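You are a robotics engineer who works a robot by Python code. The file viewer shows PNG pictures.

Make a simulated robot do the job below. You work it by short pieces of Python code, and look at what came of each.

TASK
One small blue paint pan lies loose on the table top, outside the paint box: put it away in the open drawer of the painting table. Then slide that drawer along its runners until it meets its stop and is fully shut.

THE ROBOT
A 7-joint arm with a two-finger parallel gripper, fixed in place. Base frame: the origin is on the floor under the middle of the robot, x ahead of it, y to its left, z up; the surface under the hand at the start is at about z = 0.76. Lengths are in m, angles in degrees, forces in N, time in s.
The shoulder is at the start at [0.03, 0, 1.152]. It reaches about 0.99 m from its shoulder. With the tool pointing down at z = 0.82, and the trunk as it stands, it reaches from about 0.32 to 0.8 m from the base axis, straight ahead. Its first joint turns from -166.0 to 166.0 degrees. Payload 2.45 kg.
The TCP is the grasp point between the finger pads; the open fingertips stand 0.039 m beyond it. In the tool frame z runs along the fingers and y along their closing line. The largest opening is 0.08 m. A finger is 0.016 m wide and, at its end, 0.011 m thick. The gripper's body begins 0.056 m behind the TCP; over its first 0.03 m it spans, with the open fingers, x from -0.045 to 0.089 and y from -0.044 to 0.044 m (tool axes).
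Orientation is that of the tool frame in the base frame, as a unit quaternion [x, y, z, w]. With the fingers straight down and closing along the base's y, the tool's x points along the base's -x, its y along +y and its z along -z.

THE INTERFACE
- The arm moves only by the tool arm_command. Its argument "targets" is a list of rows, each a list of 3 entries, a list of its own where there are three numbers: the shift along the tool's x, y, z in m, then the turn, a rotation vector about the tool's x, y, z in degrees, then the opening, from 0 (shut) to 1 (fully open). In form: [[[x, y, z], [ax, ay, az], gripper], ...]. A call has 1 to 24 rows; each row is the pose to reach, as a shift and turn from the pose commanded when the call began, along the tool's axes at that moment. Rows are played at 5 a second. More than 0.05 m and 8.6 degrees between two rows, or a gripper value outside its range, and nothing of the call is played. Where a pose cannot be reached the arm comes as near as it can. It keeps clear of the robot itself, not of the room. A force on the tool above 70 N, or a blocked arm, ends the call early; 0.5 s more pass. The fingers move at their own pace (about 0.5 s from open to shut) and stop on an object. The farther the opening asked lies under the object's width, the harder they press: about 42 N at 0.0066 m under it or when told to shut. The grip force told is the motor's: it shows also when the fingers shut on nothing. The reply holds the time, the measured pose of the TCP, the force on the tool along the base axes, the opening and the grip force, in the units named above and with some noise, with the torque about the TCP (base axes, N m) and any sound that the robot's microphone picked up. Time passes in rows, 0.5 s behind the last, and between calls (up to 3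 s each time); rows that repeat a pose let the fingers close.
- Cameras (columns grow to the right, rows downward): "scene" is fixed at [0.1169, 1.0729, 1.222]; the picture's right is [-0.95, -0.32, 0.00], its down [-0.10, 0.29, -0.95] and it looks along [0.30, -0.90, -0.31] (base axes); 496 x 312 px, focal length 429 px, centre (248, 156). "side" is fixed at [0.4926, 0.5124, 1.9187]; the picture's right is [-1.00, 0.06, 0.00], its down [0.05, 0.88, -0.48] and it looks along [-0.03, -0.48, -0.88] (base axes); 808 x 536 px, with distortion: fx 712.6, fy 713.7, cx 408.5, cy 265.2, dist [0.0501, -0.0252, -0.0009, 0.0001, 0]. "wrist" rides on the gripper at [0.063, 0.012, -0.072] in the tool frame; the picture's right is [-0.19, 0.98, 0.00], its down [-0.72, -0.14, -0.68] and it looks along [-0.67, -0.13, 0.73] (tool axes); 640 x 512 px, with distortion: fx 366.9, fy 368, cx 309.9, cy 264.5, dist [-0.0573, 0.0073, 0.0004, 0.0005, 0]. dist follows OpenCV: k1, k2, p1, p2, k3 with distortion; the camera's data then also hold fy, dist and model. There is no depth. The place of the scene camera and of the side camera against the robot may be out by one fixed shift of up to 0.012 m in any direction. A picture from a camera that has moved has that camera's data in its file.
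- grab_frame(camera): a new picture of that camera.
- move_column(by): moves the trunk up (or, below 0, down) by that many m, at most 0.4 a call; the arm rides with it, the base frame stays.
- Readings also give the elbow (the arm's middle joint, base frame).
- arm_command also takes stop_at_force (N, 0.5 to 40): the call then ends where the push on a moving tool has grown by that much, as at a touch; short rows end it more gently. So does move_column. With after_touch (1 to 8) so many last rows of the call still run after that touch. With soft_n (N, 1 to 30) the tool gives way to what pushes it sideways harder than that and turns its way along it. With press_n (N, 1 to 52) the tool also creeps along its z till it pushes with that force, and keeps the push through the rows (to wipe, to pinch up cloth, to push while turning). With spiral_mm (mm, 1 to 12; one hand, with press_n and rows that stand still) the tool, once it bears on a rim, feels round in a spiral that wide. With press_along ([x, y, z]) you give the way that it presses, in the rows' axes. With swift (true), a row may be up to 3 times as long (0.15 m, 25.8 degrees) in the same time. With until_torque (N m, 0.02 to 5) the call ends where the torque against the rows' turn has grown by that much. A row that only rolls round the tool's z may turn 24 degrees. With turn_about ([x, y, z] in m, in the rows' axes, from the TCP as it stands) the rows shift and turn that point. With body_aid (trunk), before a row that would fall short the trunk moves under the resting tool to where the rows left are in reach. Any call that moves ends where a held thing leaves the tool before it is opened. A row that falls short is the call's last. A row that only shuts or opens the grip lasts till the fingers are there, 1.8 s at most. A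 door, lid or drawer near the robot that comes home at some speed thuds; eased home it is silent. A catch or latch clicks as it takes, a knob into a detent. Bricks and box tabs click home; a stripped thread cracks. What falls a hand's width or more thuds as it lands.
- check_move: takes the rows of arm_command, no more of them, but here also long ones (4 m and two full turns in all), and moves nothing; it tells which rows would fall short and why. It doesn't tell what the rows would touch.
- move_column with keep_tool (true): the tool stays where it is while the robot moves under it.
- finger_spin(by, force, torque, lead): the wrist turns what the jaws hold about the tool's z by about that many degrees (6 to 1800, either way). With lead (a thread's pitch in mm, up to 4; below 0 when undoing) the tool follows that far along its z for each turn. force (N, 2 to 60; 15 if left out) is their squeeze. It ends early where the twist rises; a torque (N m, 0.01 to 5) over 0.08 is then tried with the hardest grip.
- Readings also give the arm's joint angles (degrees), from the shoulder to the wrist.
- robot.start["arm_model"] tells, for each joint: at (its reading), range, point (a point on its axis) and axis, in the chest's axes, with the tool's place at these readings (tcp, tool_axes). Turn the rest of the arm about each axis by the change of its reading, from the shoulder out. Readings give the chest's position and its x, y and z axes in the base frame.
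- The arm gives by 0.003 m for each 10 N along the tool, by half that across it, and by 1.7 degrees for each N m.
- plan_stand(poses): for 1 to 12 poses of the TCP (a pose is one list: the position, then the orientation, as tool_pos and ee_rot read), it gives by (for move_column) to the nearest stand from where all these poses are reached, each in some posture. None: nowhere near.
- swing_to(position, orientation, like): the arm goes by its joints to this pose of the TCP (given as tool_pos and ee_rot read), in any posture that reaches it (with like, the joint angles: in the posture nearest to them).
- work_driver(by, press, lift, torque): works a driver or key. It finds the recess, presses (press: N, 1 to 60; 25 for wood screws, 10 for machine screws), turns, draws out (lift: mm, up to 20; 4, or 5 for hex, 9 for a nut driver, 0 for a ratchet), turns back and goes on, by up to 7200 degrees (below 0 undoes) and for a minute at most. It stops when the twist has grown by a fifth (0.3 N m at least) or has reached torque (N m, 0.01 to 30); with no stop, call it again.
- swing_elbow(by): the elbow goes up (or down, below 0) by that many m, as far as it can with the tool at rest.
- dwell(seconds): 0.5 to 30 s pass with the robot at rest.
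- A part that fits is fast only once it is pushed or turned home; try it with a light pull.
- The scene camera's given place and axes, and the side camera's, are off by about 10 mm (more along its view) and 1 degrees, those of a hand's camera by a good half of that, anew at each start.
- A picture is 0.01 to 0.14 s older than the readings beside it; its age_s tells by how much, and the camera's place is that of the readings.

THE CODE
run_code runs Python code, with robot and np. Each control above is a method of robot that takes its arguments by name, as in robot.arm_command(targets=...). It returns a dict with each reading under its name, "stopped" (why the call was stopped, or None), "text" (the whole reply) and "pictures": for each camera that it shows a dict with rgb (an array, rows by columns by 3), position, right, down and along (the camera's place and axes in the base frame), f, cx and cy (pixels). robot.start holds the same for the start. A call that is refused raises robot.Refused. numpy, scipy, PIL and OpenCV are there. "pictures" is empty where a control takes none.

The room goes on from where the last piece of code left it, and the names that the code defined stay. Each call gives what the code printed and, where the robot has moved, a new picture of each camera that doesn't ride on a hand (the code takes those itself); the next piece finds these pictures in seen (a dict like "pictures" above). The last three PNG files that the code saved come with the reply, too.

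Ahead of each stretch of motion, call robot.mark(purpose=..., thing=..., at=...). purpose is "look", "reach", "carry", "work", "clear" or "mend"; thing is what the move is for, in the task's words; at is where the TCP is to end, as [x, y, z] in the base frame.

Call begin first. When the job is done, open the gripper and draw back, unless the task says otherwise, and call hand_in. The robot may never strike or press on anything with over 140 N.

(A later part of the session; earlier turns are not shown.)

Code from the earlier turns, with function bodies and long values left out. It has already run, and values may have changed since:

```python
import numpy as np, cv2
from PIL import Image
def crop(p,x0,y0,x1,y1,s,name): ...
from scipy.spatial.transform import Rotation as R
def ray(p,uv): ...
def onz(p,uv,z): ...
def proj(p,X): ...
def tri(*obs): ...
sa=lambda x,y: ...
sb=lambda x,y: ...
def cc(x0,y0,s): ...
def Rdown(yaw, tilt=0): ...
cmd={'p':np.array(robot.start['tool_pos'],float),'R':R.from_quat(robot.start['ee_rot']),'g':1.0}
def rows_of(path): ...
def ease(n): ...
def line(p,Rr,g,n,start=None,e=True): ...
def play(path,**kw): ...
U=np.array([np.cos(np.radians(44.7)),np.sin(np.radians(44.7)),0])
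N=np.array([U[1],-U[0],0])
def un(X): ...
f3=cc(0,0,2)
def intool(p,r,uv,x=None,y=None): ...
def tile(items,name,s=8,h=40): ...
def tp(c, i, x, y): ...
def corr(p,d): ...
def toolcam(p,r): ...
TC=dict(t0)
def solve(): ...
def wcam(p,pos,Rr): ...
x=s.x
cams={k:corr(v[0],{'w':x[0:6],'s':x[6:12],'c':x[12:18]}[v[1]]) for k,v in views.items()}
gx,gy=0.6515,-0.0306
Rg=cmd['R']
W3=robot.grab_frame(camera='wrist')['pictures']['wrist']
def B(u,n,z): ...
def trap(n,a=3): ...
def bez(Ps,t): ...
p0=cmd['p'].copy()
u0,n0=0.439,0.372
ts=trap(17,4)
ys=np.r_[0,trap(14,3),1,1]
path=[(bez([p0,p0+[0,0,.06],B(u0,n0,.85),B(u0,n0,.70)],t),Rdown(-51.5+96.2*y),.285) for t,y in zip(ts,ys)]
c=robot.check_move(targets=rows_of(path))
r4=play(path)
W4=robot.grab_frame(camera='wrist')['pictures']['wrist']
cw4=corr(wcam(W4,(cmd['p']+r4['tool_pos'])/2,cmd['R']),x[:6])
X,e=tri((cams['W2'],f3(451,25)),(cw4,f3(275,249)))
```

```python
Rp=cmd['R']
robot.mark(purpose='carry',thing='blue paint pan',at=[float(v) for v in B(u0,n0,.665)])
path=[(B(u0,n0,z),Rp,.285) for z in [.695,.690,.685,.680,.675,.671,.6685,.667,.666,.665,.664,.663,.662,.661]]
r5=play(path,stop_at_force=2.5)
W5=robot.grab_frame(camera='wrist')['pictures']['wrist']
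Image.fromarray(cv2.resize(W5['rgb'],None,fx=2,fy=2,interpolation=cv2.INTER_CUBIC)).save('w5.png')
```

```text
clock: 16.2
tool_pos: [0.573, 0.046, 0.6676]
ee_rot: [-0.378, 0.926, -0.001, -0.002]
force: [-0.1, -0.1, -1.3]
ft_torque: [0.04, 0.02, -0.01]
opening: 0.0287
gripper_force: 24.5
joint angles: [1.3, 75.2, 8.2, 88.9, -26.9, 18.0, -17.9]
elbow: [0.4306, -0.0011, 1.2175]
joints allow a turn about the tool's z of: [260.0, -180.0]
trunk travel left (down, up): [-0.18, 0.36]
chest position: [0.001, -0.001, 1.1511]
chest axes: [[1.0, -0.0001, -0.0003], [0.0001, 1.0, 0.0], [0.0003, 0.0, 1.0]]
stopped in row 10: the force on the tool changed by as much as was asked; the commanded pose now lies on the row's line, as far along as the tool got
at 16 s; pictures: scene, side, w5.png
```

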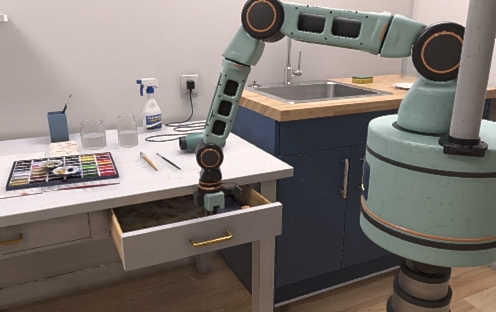

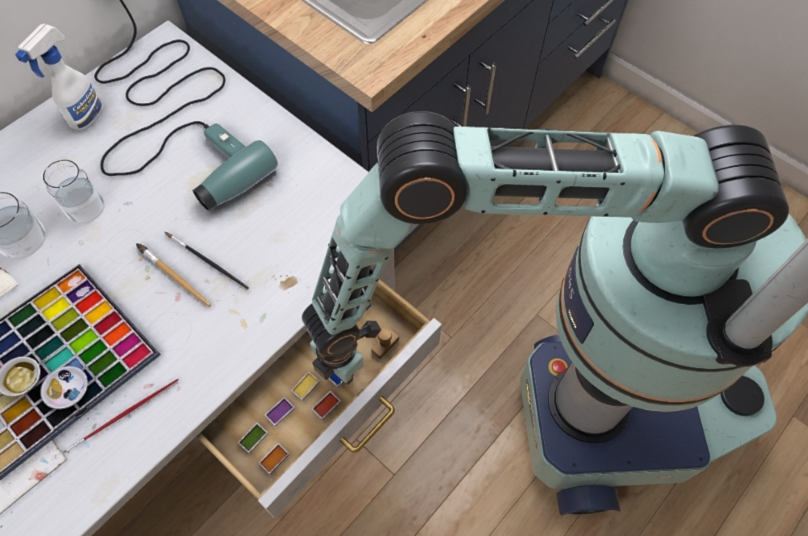

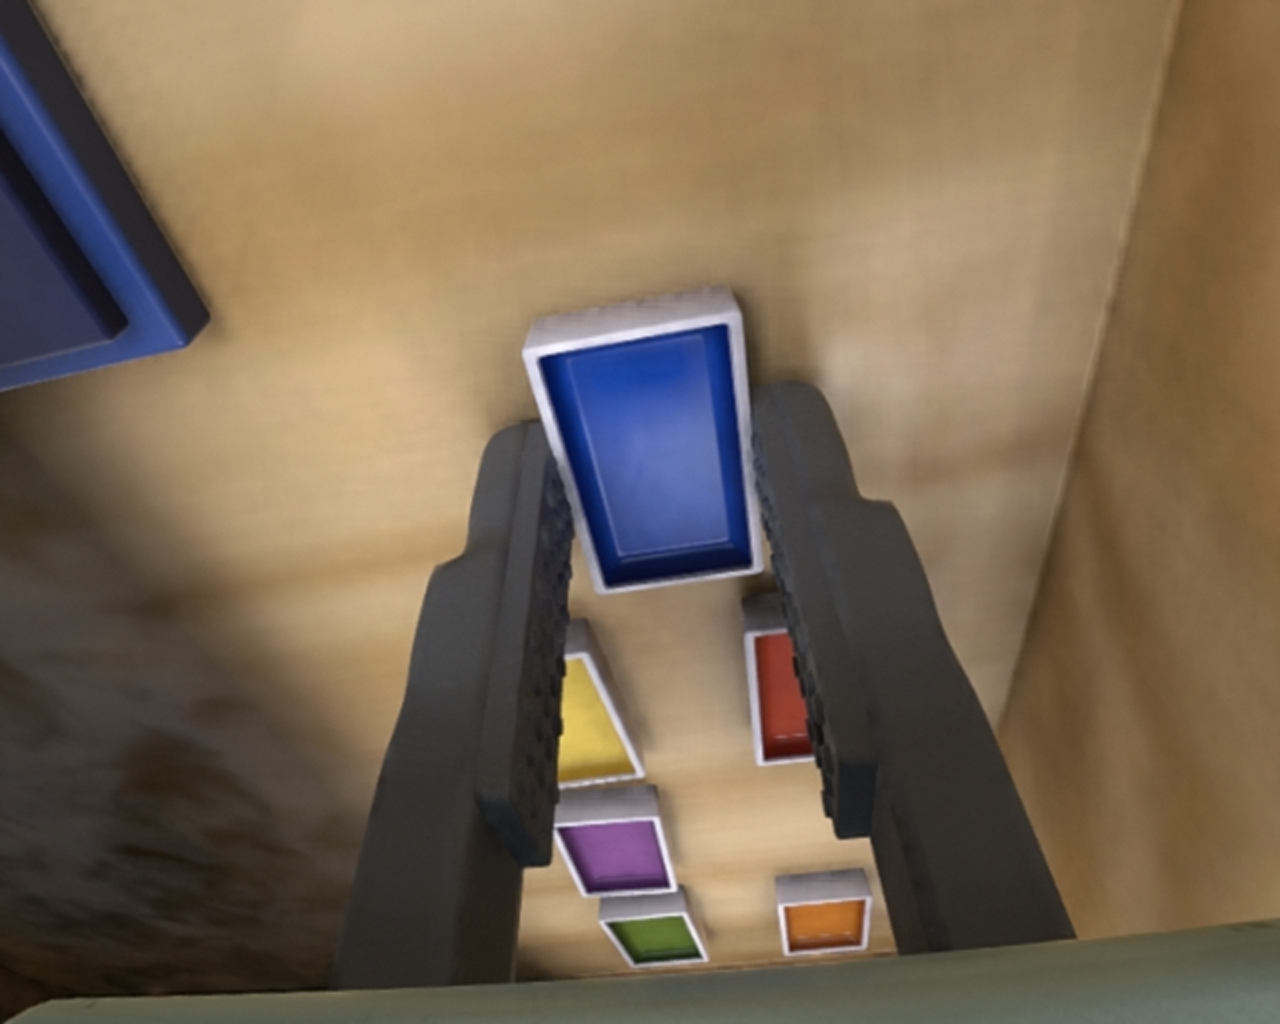

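```python
cmd['p']=B(u0,n0,.667);cmd['R']=Rp
cw5=corr(wcam(W5,cmd['p'],cmd['R']),x[:6])
print(W5['position']-W4['position'])
for nm,a,b in [('yellow',(644,777),(642,663)),('purple',(677,892),(672,790)),('red',(757,767),(740,651)),('orange',(784,957),(772,864)),('ink',(186,347),(275,249)),('ink floor',(210,318),(289,232))]:
    X,e=tri((cw5,f3(*a)),(cw4,f3(*b)));print(nm,un(X),e)
tc=corr(TC,x[:6])
def wz(a,b,wd):
    A=onz(cw5,f3(*a),.65);Bq=onz(cw5,f3(*b),.65);h=cw5['position'][2]-.65
    return cw5['position'][2]-h*wd/np.linalg.norm(A-Bq)
print('blue',wz((524,351),(741,310),.028),wz((741,310),(762,571),.047),'purple',wz((587,896),(677,892),.028),'orange',wz((777,901),(871,897),.028),'red',wz((745,631),(757,767),.047))
uh,nh,zh=0.485,0.2475,0.680
def Rh(t): return R.from_rotvec(-np.radians(t)*U)*Rdown(44.7)
print(Rh(60).apply([0,0,1]),N)
for t in (50,60,70):
    a=Rh(t).apply([0,0,1])
    pa=[(B(u0,n0,.78),Rp,.45),(B(uh,.25,.78),Rh(t*.7),.45),(B(uh,nh,zh)-.06*a,Rh(t),.45),(B(uh,nh,zh)-.008*a,Rh(t),.45),(B(uh,nh+.21,zh)-.008*a,Rh(t),.45)]
    print(t,robot.check_move(targets=rows_of(pa))['text'])
# apron plane, from the scene picture
f4=cc(0,100,4)
def onu(p,uv,u):
    o,v=ray(p,uv);return o+v*(u-o@U)/(v@U)
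print('other drawer lower edge',un(onz(cams['C'],f4(361,549),.631)),un(onz(cams['C'],f4(10,618),.631)))
print('table underside',un(onu(cams['C'],sb(1016,181),.128)))
```

```text
[ 0.0001 -0.0011 -0.0332]
yellow [0.529  0.3892 0.648 ] [0.0009, 0.0009]
purple [0.5982 0.3912 0.6477] [0.0009, 0.0009]
red [0.5283 0.363  0.6489] [0.0008, 0.0008]
orange [0.6602 0.3618 0.6492] [0.0011, 0.0011]
ink [0.4053 0.4261 0.6546] [0.0007, 0.0007]
ink floor [0.4057 0.4273 0.6454] [0.0007, 0.0007]
blue 0.650815631662775 0.6503170233195812 purple 0.6451014357833742 orange 0.6507792227635735 red 0.652005462176679
[ 0.6092 -0.6156 -0.5   ] [ 0.7034 -0.7108  0.    ]
50 every row is in reach
60 every row is in reach
70 every row is in reach
other drawer lower edge [0.7551 0.4989 0.631 ] [0.9708 0.4998 0.631 ]
table underside [0.128  0.4426 0.7325]
at 16 s; pictures: scene, side
```

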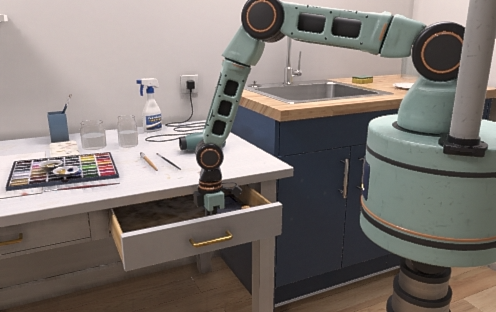

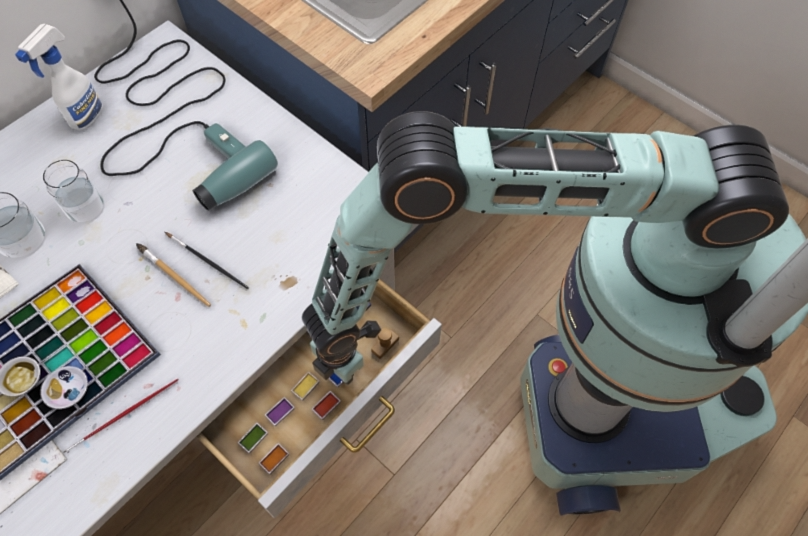

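```python
import itertools
def boxpts(lo,hi,k=5): return np.array(list(itertools.product(*[np.linspace(a,b,k) for a,b in zip(lo,hi)])))
def handpts(g):
    o=g*.08;tz=.039-.306*(.08-o)
    return np.vstack([boxpts([-.008,o/2,-.056],[.008,o/2+.016,tz]),boxpts([-.008,-o/2-.016,-.056],[.008,-o/2,tz]),boxpts([-.045,-.044,-.25],[.045,.044,-.056],9),boxpts([.045,-.01,-.1],[.089,.03,-.056])])
def clear(p,Rr,g,boxes):
    X=Rr.apply(handpts(g))+p;X=np.c_[X@U,X@N,X[:,2]]
    return [round(float(np.linalg.norm(np.maximum(0,np.maximum(np.array(lo)-X,X-np.array(hi))),axis=1).min()),3) for lo,hi in boxes]
boxes=[([.27,.276,.63],[.70,.305,.728]),([.13,.446,.73],[1.2,1,.761]),([.432,.242,.674],[.538,.277,.686])]
Rt=Rh(70);a=Rt.apply([0,0,1]);pre=B(uh,nh,zh)-.052*a
p0=cmd['p'].copy()
ts=trap(16,3);ys=np.r_[0,0,0,trap(12,3),1]
arc=[(bez([p0,p0+[0,0,.11],B(.45,.33,.84),B(uh,.17,.80),pre],t),Rh(70*y),.43) for t,y in zip(ts,ys)]
for p,Rr,g in arc:print(un(p),clear(p,Rr,g,boxes))
print(robot.check_move(targets=rows_of(arc))['text'])
print('end',clear(B(uh,.47,zh)-.008*a,Rt,.12,boxes[1:2]),clear(B(uh,.47,zh)-.008*a,Rt,.4,boxes[1:2]))
```

```text
[0.439  0.3719 0.6773] [0.023, 0.03, 0.062]
[0.4394 0.3706 0.6969] [0.032, 0.031, 0.06]
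[0.4405 0.3661 0.7235] [0.028, 0.04, 0.057]
[0.4424 0.3582 0.7463] [0.021, 0.054, 0.06]
[0.4451 0.3469 0.7651] [0.015, 0.063, 0.064]
[0.4486 0.3322 0.7795] [0.019, 0.076, 0.068]
[0.4528 0.3147 0.7894] [0.026, 0.093, 0.07]
[0.4575 0.2949 0.7945] [0.029, 0.113, 0.071]
[0.4626 0.2738 0.7949] [0.031, 0.135, 0.069]
[0.4678 0.2524 0.7903] [0.037, 0.156, 0.064]
[0.4729 0.2322 0.781 ] [0.043, 0.175, 0.055]
[0.4775 0.2148 0.7669] [0.05, 0.193, 0.047]
[0.4814 0.202  0.7481] [0.05, 0.207, 0.039]
[0.484  0.1958 0.725 ] [0.048, 0.214, 0.033]
[0.4849 0.1965 0.7073] [0.045, 0.215, 0.028]
[0.485  0.1986 0.6978] [0.042, 0.213, 0.024]
every row is in reach
end [0.019] [0.008]
at 16 s; pictures: scene, side
```

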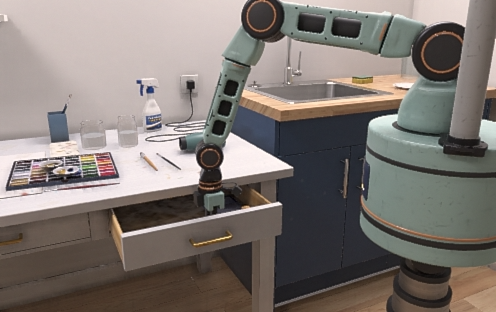

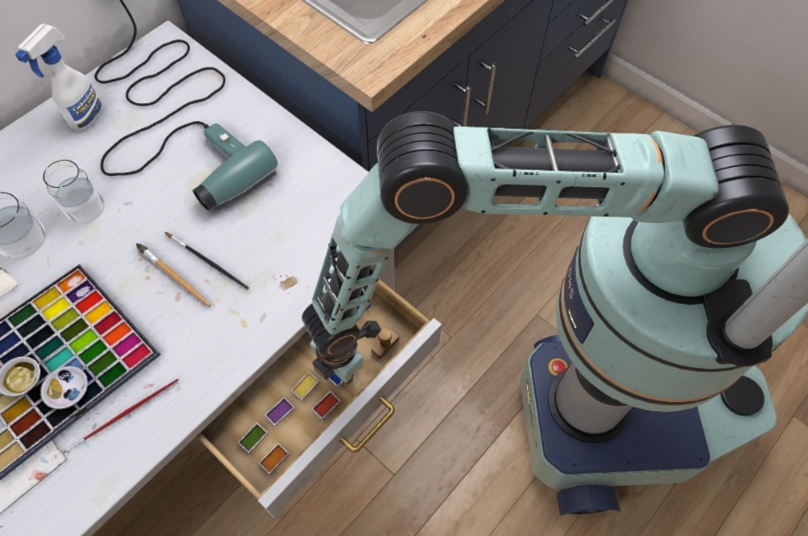

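```python
Rt=Rh(75);a=Rt.apply([0,0,1]);pre=B(uh,nh,zh)-.050*a
ts=trap(17,3);ys=np.r_[0,0,0,0,trap(12,3),1]
arc=[(bez([p0,p0+[0,0,.11],B(.45,.335,.84),B(uh,.17,.80),pre],t),Rh(75*y),.44) for t,y in zip(ts,ys)]
cl=np.array([clear(p,Rr,g,boxes) for p,Rr,g in arc]);print(cl.min(0))
c=robot.check_move(targets=rows_of(arc+[(B(uh,.48,zh)-.008*a,Rt,.44)]));print(c['text'])
assert cl.min()>.014 and 'every row' in c['text']
robot.mark(purpose='clear',thing='blue paint pan',at=[float(v) for v in p0])
r6=play([(p0,Rp,.44)])
assert r6['opening']>.032
robot.mark(purpose='reach',thing='drawer handle',at=[float(v) for v in B(uh,nh,zh)-.006*a])
r7=play(arc)
W7=robot.grab_frame(camera='wrist')['pictures']['wrist']
Image.fromarray(cv2.resize(W7['rgb'],None,fx=2,fy=2,interpolation=cv2.INTER_CUBIC)).save('w7.png')
```

```text
[0.015 0.03  0.022]
every row is in reach
clock: 17.0
tool_pos: [0.5722, 0.0448, 0.6679]
ee_rot: [-0.378, 0.926, -0.001, -0.002]
force: [-0.5, 0.1, 1.1]
mean force: [-0.05, -0.08, 1.31]
ft_torque: [-0.05, -0.04, 0.01]
opening: 0.0352
gripper_force: 0.0
joint angles: [1.4, 75.1, 8.2, 89.1, -26.9, 17.9, -17.9]
elbow: [0.4332, -0.0051, 1.2164]
joints allow a turn about the tool's z of: [260.0, -180.0]
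trunk travel left (down, up): [-0.18, 0.36]
chest position: [0.0009, -0.001, 1.1512]
chest axes: [[1.0, -0.0001, -0.0003], [0.0001, 1.0, 0.0], [0.0003, 0.0, 1.0]]
clock: 21.7
tool_pos: [0.4853, 0.2009, 0.6932]
ee_rot: [-0.301, 0.734, -0.563, 0.229]
force: [-0.2, 0.7, 0.7]
ft_torque: [0.01, -0.03, 0.0]
opening: 0.0356
gripper_force: 0.1
joint angles: [-75.6, 97.7, -32.5, 87.9, -47.1, 45.5, 72.5]
elbow: [0.1486, 0.3792, 1.0655]
joints allow a turn about the tool's z of: [10.0, -250.0]
trunk travel left (down, up): [-0.18, 0.36]
chest position: [0.0009, -0.0008, 1.1516]
chest axes: [[1.0, 0.0, -0.0003], [0.0, 1.0, -0.0002], [0.0003, 0.0002, 1.0]]
at 22 s; pictures: scene, side, w7.png
```

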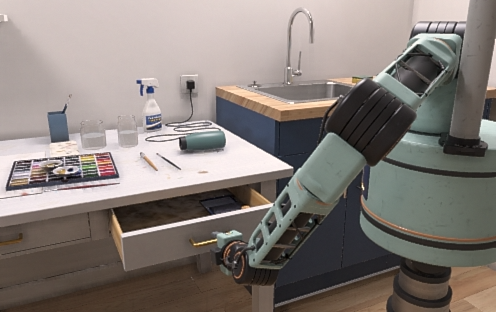

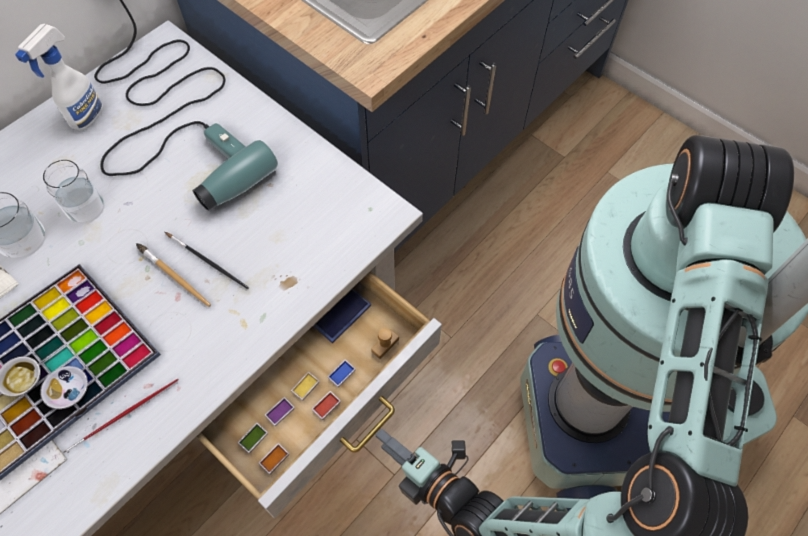

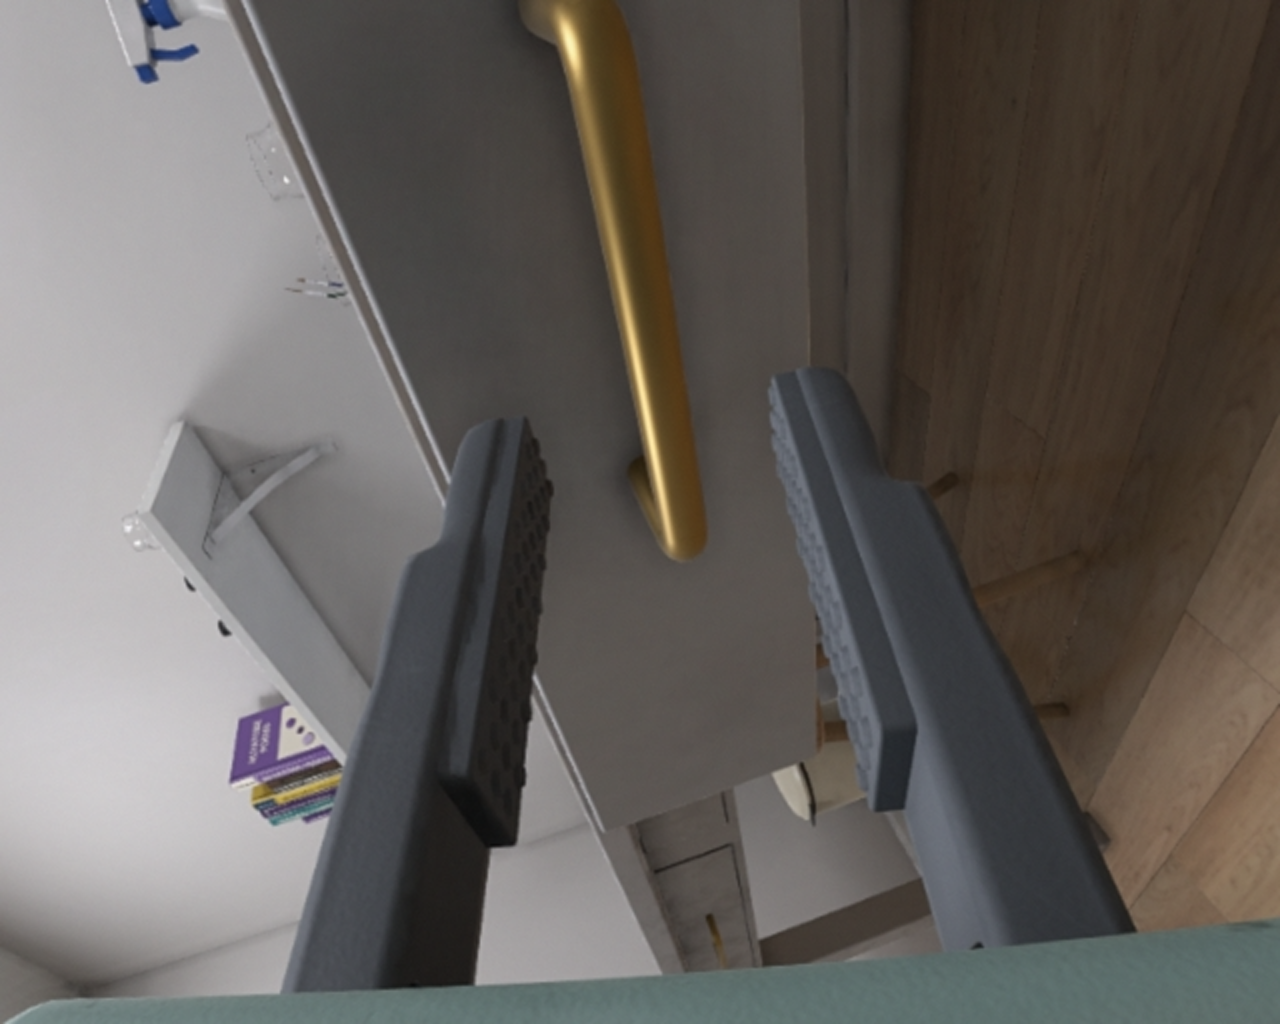

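```python
S7=seen['side'];C7=seen['scene']
cw7=corr(wcam(W7,(cmd['p']+r7['tool_pos'])/2,cmd['R']),x[:6])
print(un(cmd['p']),un(np.array(r7['tool_pos'])))
for nm,q,b in [('fL',sa(345,1074),(605,830)),('fbL',sa(377,1110),(817,757)),('hL',sa(697,840),(684,545)),('hrL',sa(648,797),(643,470)),('hrR',sa(803,633),(552,8))]:
    X,e=tri((cams['S'],q),(cw7,f3(*b)));print(nm,un(X),e)
def onn(p,uv,n):
    o,v=ray(p,uv);return o+v*(n-o@N)/(v@N)
for q in [(577,120),(643,110),(612,300),(674,290),(646,470),(699,462)]:print(un(onn(cw7,f3(*q),nh)))
print('front top',[un(onn(cw7,f3(*q),.277)) for q in [(250,0),(448,470),(605,830)]])
print('front bottom',[un(onn(cw7,f3(*q),.277)) for q in [(802,0),(809,360),(817,757)]])
print('other drawer',un(onz(cw7,f3(732,845),.632)),un(onz(cw7,f3(756,962),.632)))
print(robot.check_move(targets=rows_of([(B(uh,n,zh)-.006*a,Rt,.44) for n in np.linspace(nh,.48,8)]))['text'])
crop(S7,290,340,480,520,6,'a.png')
```

```text
[0.485  0.1992 0.6929] [0.4863 0.1986 0.6932]
fL [0.7    0.2789 0.7255] [0.0009, 0.0009]
fbL [0.7014 0.2799 0.6336] [0.0025, 0.0025]
hL [0.5333 0.2482 0.6795] [0.0003, 0.0003]
hrL [0.5333 0.2776 0.6799] [0.0006, 0.0006]
hrR [0.4336 0.2768 0.6789] [0.001, 0.001]
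[0.4444 0.2475 0.684 ]
[0.4454 0.2475 0.674 ]
[0.4728 0.2475 0.6843]
[0.4743 0.2475 0.6733]
[0.5097 0.2475 0.6845]
[0.5119 0.2475 0.6734]
front top [array([0.4209, 0.277 , 0.7254]), array([0.5145, 0.277 , 0.7253]), array([0.6982, 0.277 , 0.7251])]
front bottom [array([0.4407, 0.277 , 0.6336]), array([0.5155, 0.277 , 0.6343]), array([0.7011, 0.277 , 0.6334])]
other drawer [1.2356 0.4916 0.632 ] [1.583  0.4734 0.632 ]
every row is in reach
at 22 s; pictures: scene, side, a.png
```

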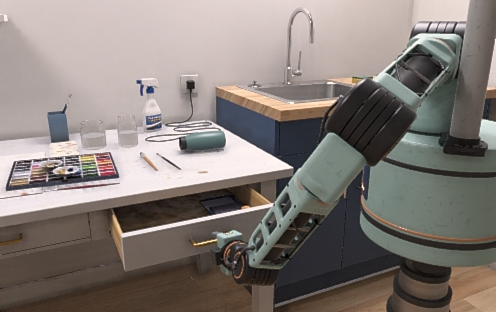

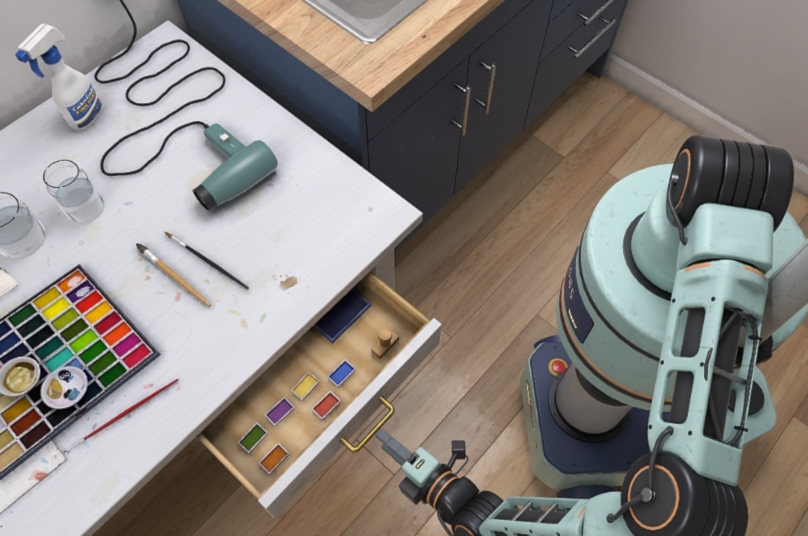

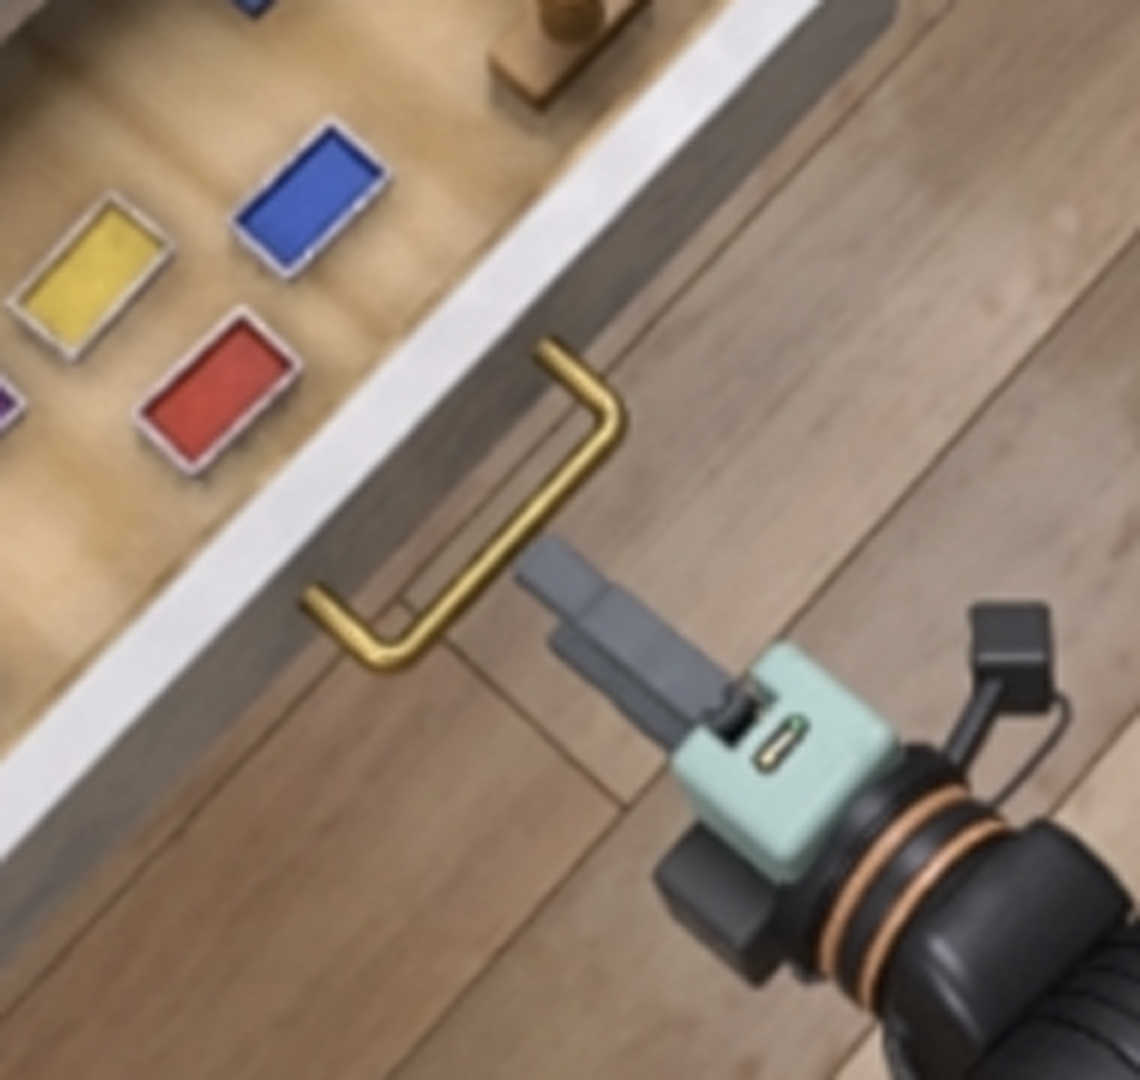

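```python
zh=0.679;uh=0.484
gp=B(uh,nh,zh)-.006*a
robot.mark(purpose='reach',thing='drawer handle',at=[float(v) for v in gp])
path=[(p,Rr,.33) for p,Rr,g in line(gp,Rt,.33,5)]+[(gp,Rt,.04)]*2
r8=play(path)
W8=robot.grab_frame(camera='wrist')['pictures']['wrist']
Image.fromarray(cv2.resize(W8['rgb'],None,fx=2,fy=2,interpolation=cv2.INTER_CUBIC)).save('w8.png')
```

```text
clock: 24.0
tool_pos: [0.5128, 0.1687, 0.6806]
ee_rot: [-0.3, 0.733, -0.564, 0.231]
force: [0.1, -0.4, 0.9]
mean force: [-0.4, -0.84, 0.87]
ft_torque: [-0.04, -0.05, 0.02]
opening: 0.0096
gripper_force: 27.2
joint angles: [-72.5, 100.9, -35.0, 86.1, -48.5, 42.5, 73.5]
elbow: [0.169, 0.3657, 1.0437]
joints allow a turn about the tool's z of: [40.0, -250.0]
trunk travel left (down, up): [-0.18, 0.36]
chest position: [0.0008, -0.0009, 1.1516]
chest axes: [[1.0, -0.0001, -0.0003], [0.0001, 1.0, -0.0001], [0.0003, 0.0001, 1.0]]
at 24 s; pictures: scene, side, w8.png
```

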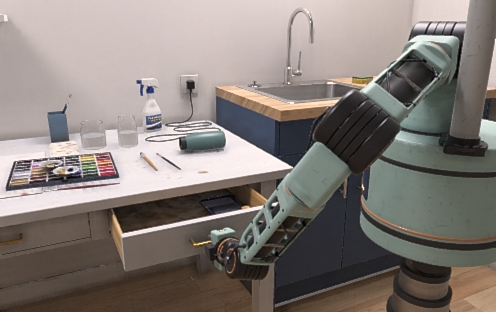

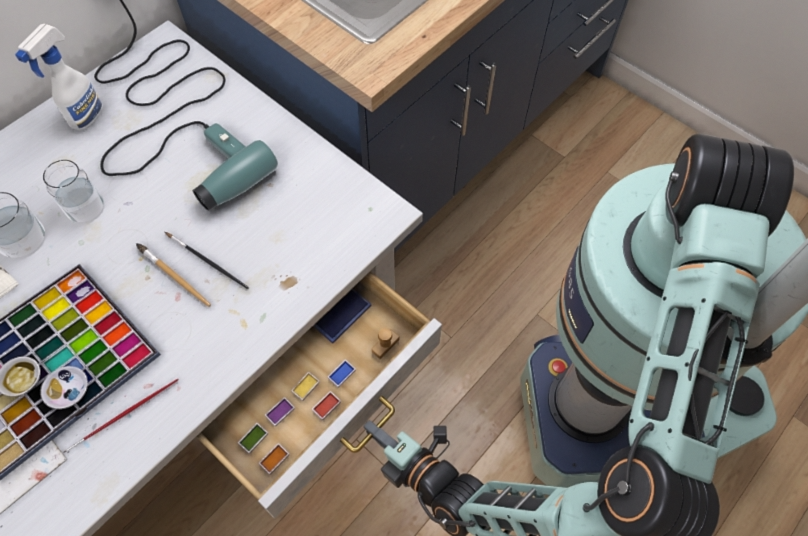

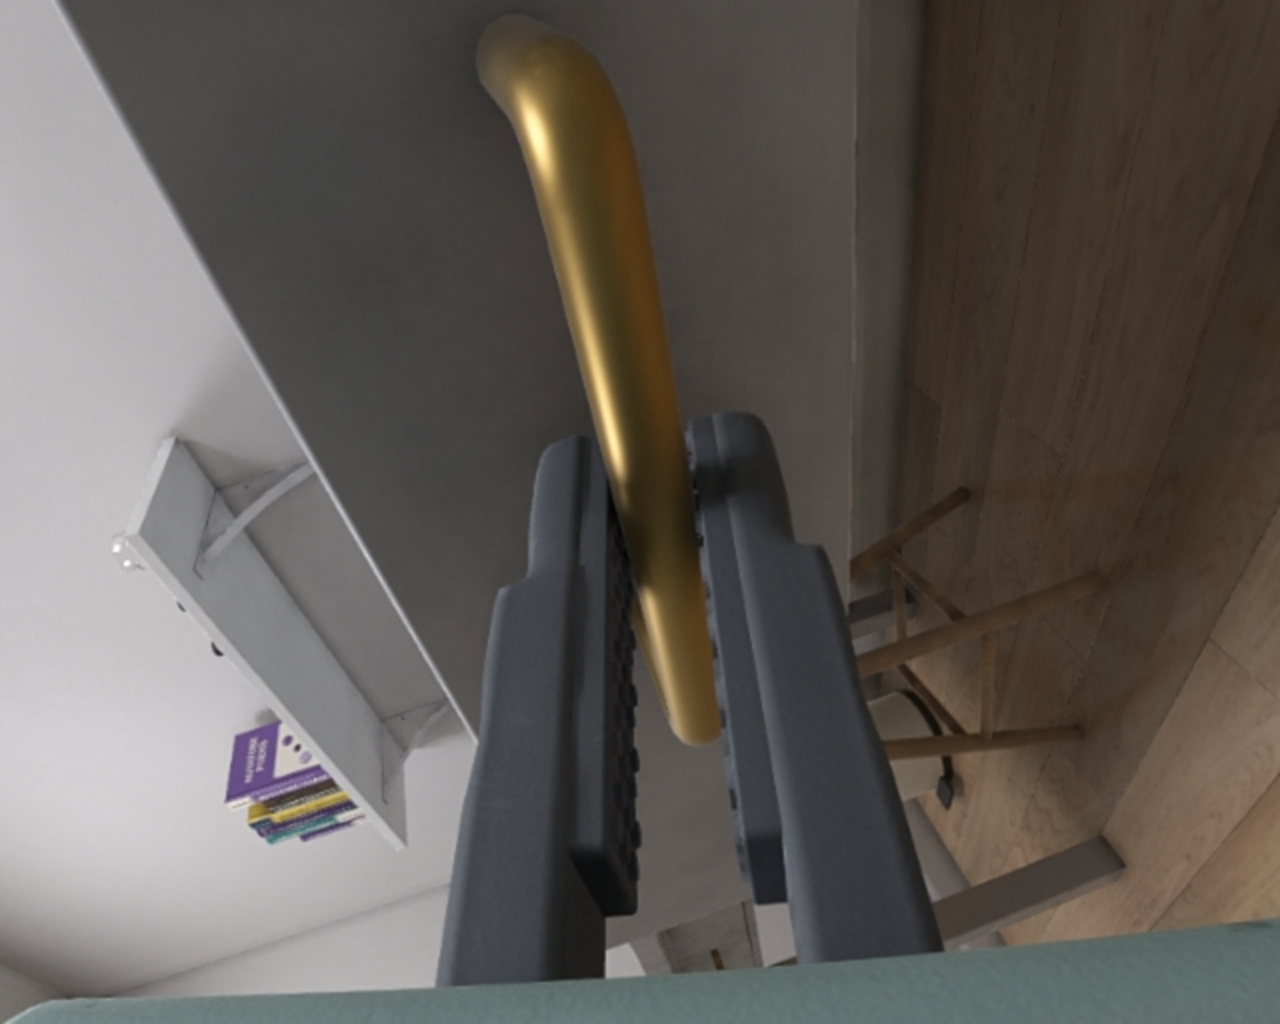

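```python
robot.mark(purpose='work',thing='drawer',at=[float(v) for v in gp+.215*N])
path=[(gp+.168*t*N,Rt,.04) for t in trap(15,4)]
r9=play(path,soft_n=8)
print(un(np.array(r9['tool_pos'])),un(np.array(r9['force'])))
W9=robot.grab_frame(camera='wrist')['pictures']['wrist']
Image.fromarray(cv2.resize(W9['rgb'],None,fx=2,fy=2,interpolation=cv2.INTER_CUBIC)).save('w9.png')
```

```text
clock: 27.5
tool_pos: [0.6302, 0.0522, 0.6813]
ee_rot: [-0.301, 0.733, -0.565, 0.231]
force: [1.1, 4.4, 1.7]
ft_torque: [-0.02, 0.05, 0.15]
opening: 0.0096
gripper_force: 27.3
joint angles: [-57.9, 107.7, -46.6, 79.0, -54.2, 31.1, 74.1]
elbow: [0.2547, 0.3036, 1.0021]
joints allow a turn about the tool's z of: [120.0, -250.0]
trunk travel left (down, up): [-0.18, 0.36]
chest position: [0.0009, -0.0006, 1.1516]
chest axes: [[1.0, 0.0, -0.0002], [0.0, 1.0, -0.0004], [0.0002, 0.0004, 1.0]]
[0.4847 0.4062 0.6813] [ 3.8768 -2.3538  1.7   ]
at 28 s; pictures: scene, side, w9.png
```

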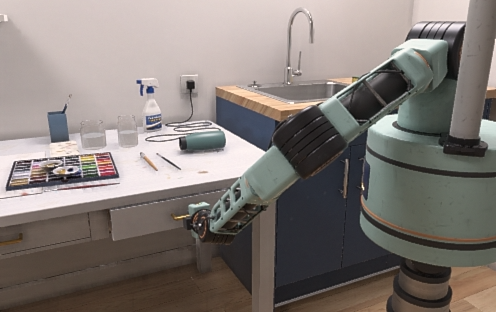

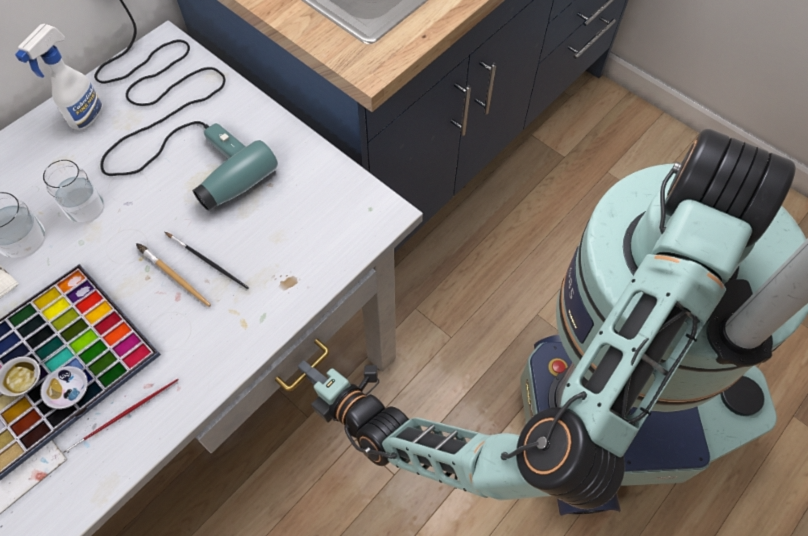

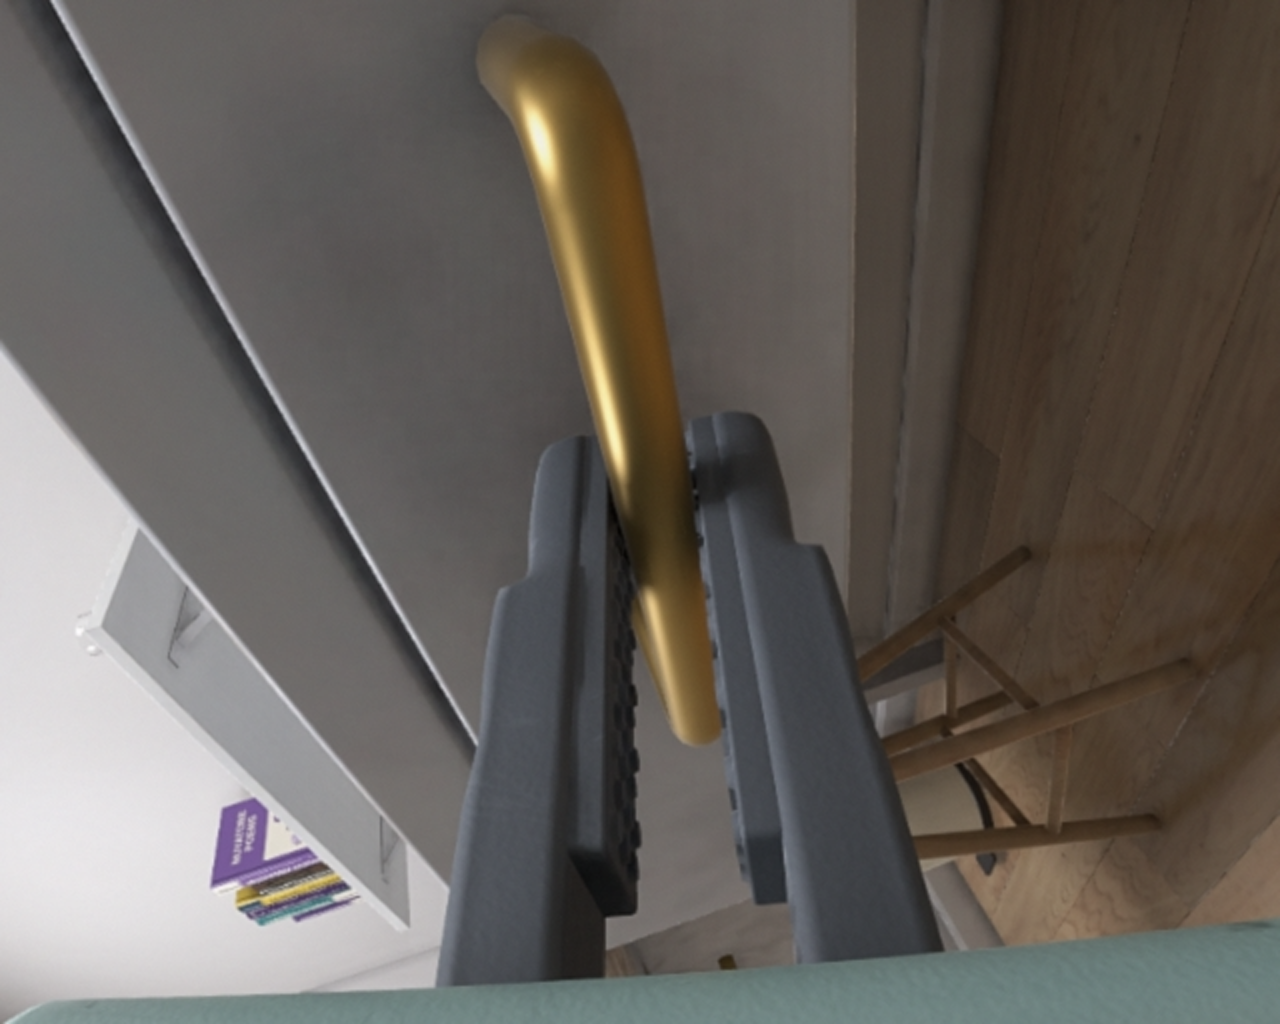

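```python
q0=cmd['p'].copy();D=N+.012*U
ds=np.cumsum([.005]*6+[.004]+[.0025]*14)
print(clear(q0+D*ds[-1],Rt,.12,boxes[1:2]))
robot.mark(purpose='work',thing='drawer',at=[float(v) for v in q0+.052*D])
r10=play([(q0+D*d,Rt,.04) for d in ds],stop_at_force=11)
print(un(np.array(r10['tool_pos'])),un(np.array(r10['force'])))
W10=robot.grab_frame(camera='wrist')['pictures']['wrist']
Image.fromarray(cv2.resize(W10['rgb'],None,fx=2,fy=2,interpolation=cv2.INTER_CUBIC)).save('w10.png')
C10=robot.grab_frame(camera='scene')['pictures']['scene']
crop(C10,0,160,310,290,4,'a.png')
```

```text
[0.01]
clock: 31.7
tool_pos: [0.67, 0.0138, 0.6804]
ee_rot: [-0.301, 0.733, -0.565, 0.231]
force: [-1.5, 1.6, 2.4]
ft_torque: [-0.07, 0.02, 0.02]
opening: 0.0096
gripper_force: 27.4
joint angles: [-51.7, 109.6, -50.0, 74.1, -55.4, 29.1, 73.0]
elbow: [0.2861, 0.2733, 0.9915]
joints allow a turn about the tool's z of: [120.0, -250.0]
trunk travel left (down, up): [-0.181, 0.359]
chest position: [0.0007, -0.0008, 1.1516]
chest axes: [[1.0, -0.0002, -0.0001], [0.0002, 1.0, -0.0002], [0.0001, 0.0002, 1.0]]
heard: thud
stopped in row 19: the force on the tool changed by as much as was asked; the commanded pose now lies on the row's line, as far along as the tool got
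[0.4859 0.4615 0.6804] [ 0.0592 -2.1924  2.4   ]
at 32 s; pictures: scene, side, w10.png, a.png
```

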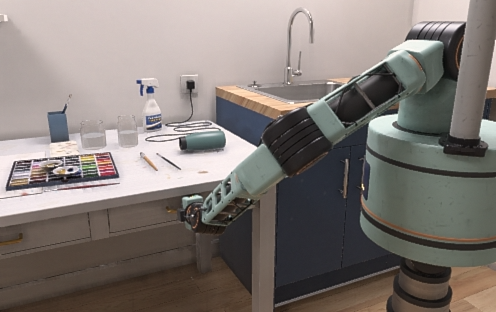

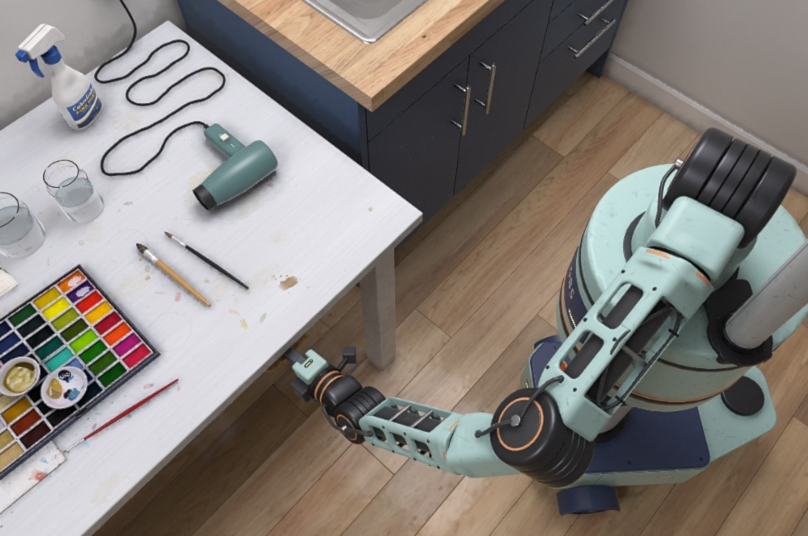

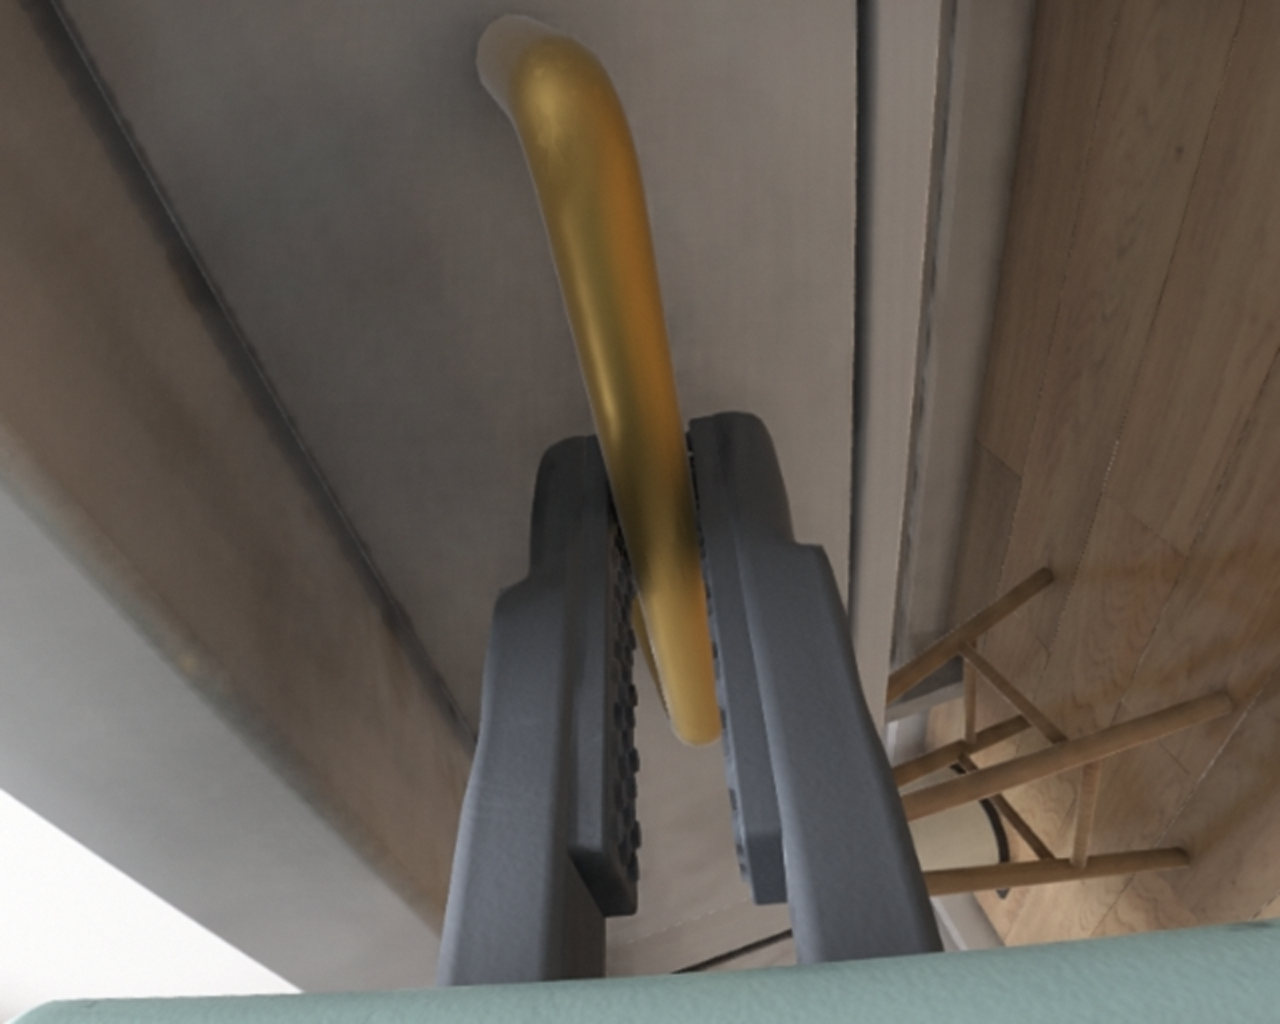

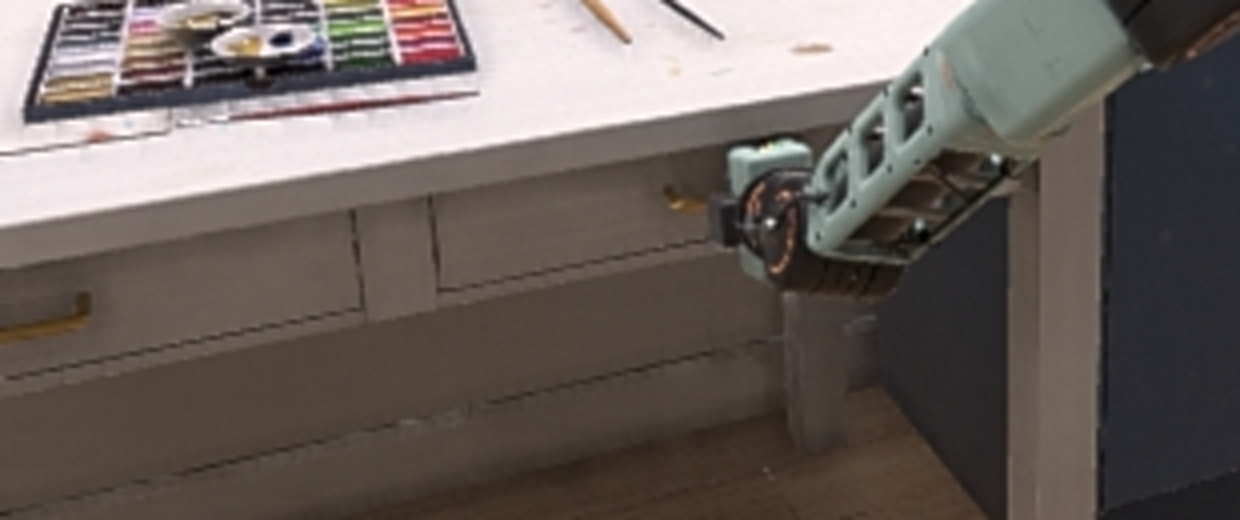

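```python
f5=cc(0,160,4)
print('neighbour',[un(onz(cams['C'],f5(*q),.631)) for q in [(10,378),(360,310)]])
print('ours',[un(onz(cams['C'],f5(*q),.631)) for q in [(442,293),(705,240)]])
cw10=corr(wcam(W10,r10['tool_pos'],Rt),x[:6])
print('gap',[un(onn(cw10,f3(*q),.4968)) for q in [(855,100),(872,100),(935,100)]])
q1=cmd['p'].copy();R1=cmd['R']
end=q1-.125*N+[0,0,.012]
gs=[.3,.3,.3,.3,.45,.7,1,1]
back=[(q1+(end-q1)*t,R1,g) for t,g in zip(trap(8,3),gs)]
print(clear(q1,R1,.3,boxes[1:2]),[clear(p,Rr,g,boxes[1:2]) for p,Rr,g in back])
print(robot.check_move(targets=rows_of(back))['text'])
```

```text
neighbour [array([0.9708, 0.4998, 0.631 ]), array([0.7559, 0.4977, 0.631 ])]
ours [array([0.7002, 0.4988, 0.631 ]), array([0.5059, 0.5001, 0.631 ])]
gap [array([0.4486, 0.4968, 0.6345]), array([0.4492, 0.4968, 0.6318]), array([0.4514, 0.4968, 0.6216])]
[0.018] [[0.018], [0.021], [0.024], [0.029], [0.038], [0.047], [0.051], [0.058]]
every row is in reach
at 32 s; pictures: scene, side
```

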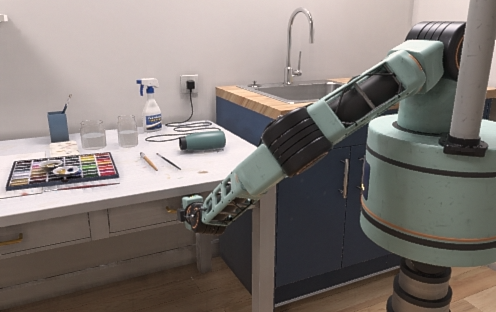

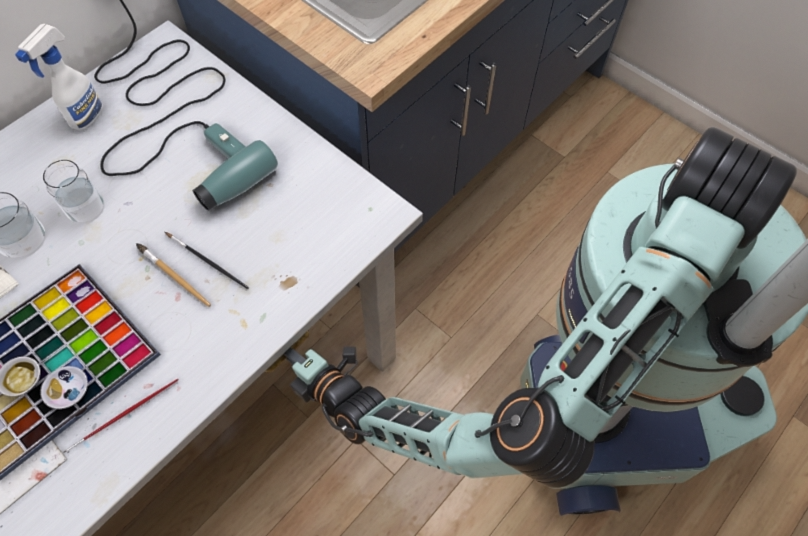

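```python
end=q1-.14*N+[0,0,.03]
gs=[.32,.32,.32,.32,.45,.7,1,1]
back=[(q1,R1,.32)]+[(q1+(end-q1)*t,R1,g) for t,g in zip(trap(8,3),gs)]
assert min(clear(p,Rr,g,boxes[1:2])[0] for p,Rr,g in back)>.012
robot.mark(purpose='clear',thing='drawer',at=[float(v) for v in end])
r11=play(back)
W11=robot.grab_frame(camera='wrist')['pictures']['wrist']
Image.fromarray(cv2.resize(W11['rgb'],None,fx=2,fy=2,interpolation=cv2.INTER_CUBIC)).save('w11.png')
C11=robot.grab_frame(camera='scene')['pictures']['scene']
crop(C11,0,100,310,312,4,'a.png')
```

```text
clock: 34.5
tool_pos: [0.5688, 0.1122, 0.7107]
ee_rot: [-0.302, 0.735, -0.563, 0.23]
force: [0.7, -0.7, -0.1]
ft_torque: [-0.01, 0.0, -0.01]
opening: 0.0796
gripper_force: 0.1
joint angles: [-68.2, 101.4, -42.4, 89.0, -51.5, 33.3, 73.8]
elbow: [0.1988, 0.3501, 1.0444]
joints allow a turn about the tool's z of: [100.0, -250.0]
trunk travel left (down, up): [-0.181, 0.359]
chest position: [0.0009, -0.0008, 1.1516]
chest axes: [[1.0, -0.0001, -0.0003], [0.0001, 1.0, -0.0002], [0.0003, 0.0002, 1.0]]
at 34 s; pictures: scene, side, w11.png, a.png
```

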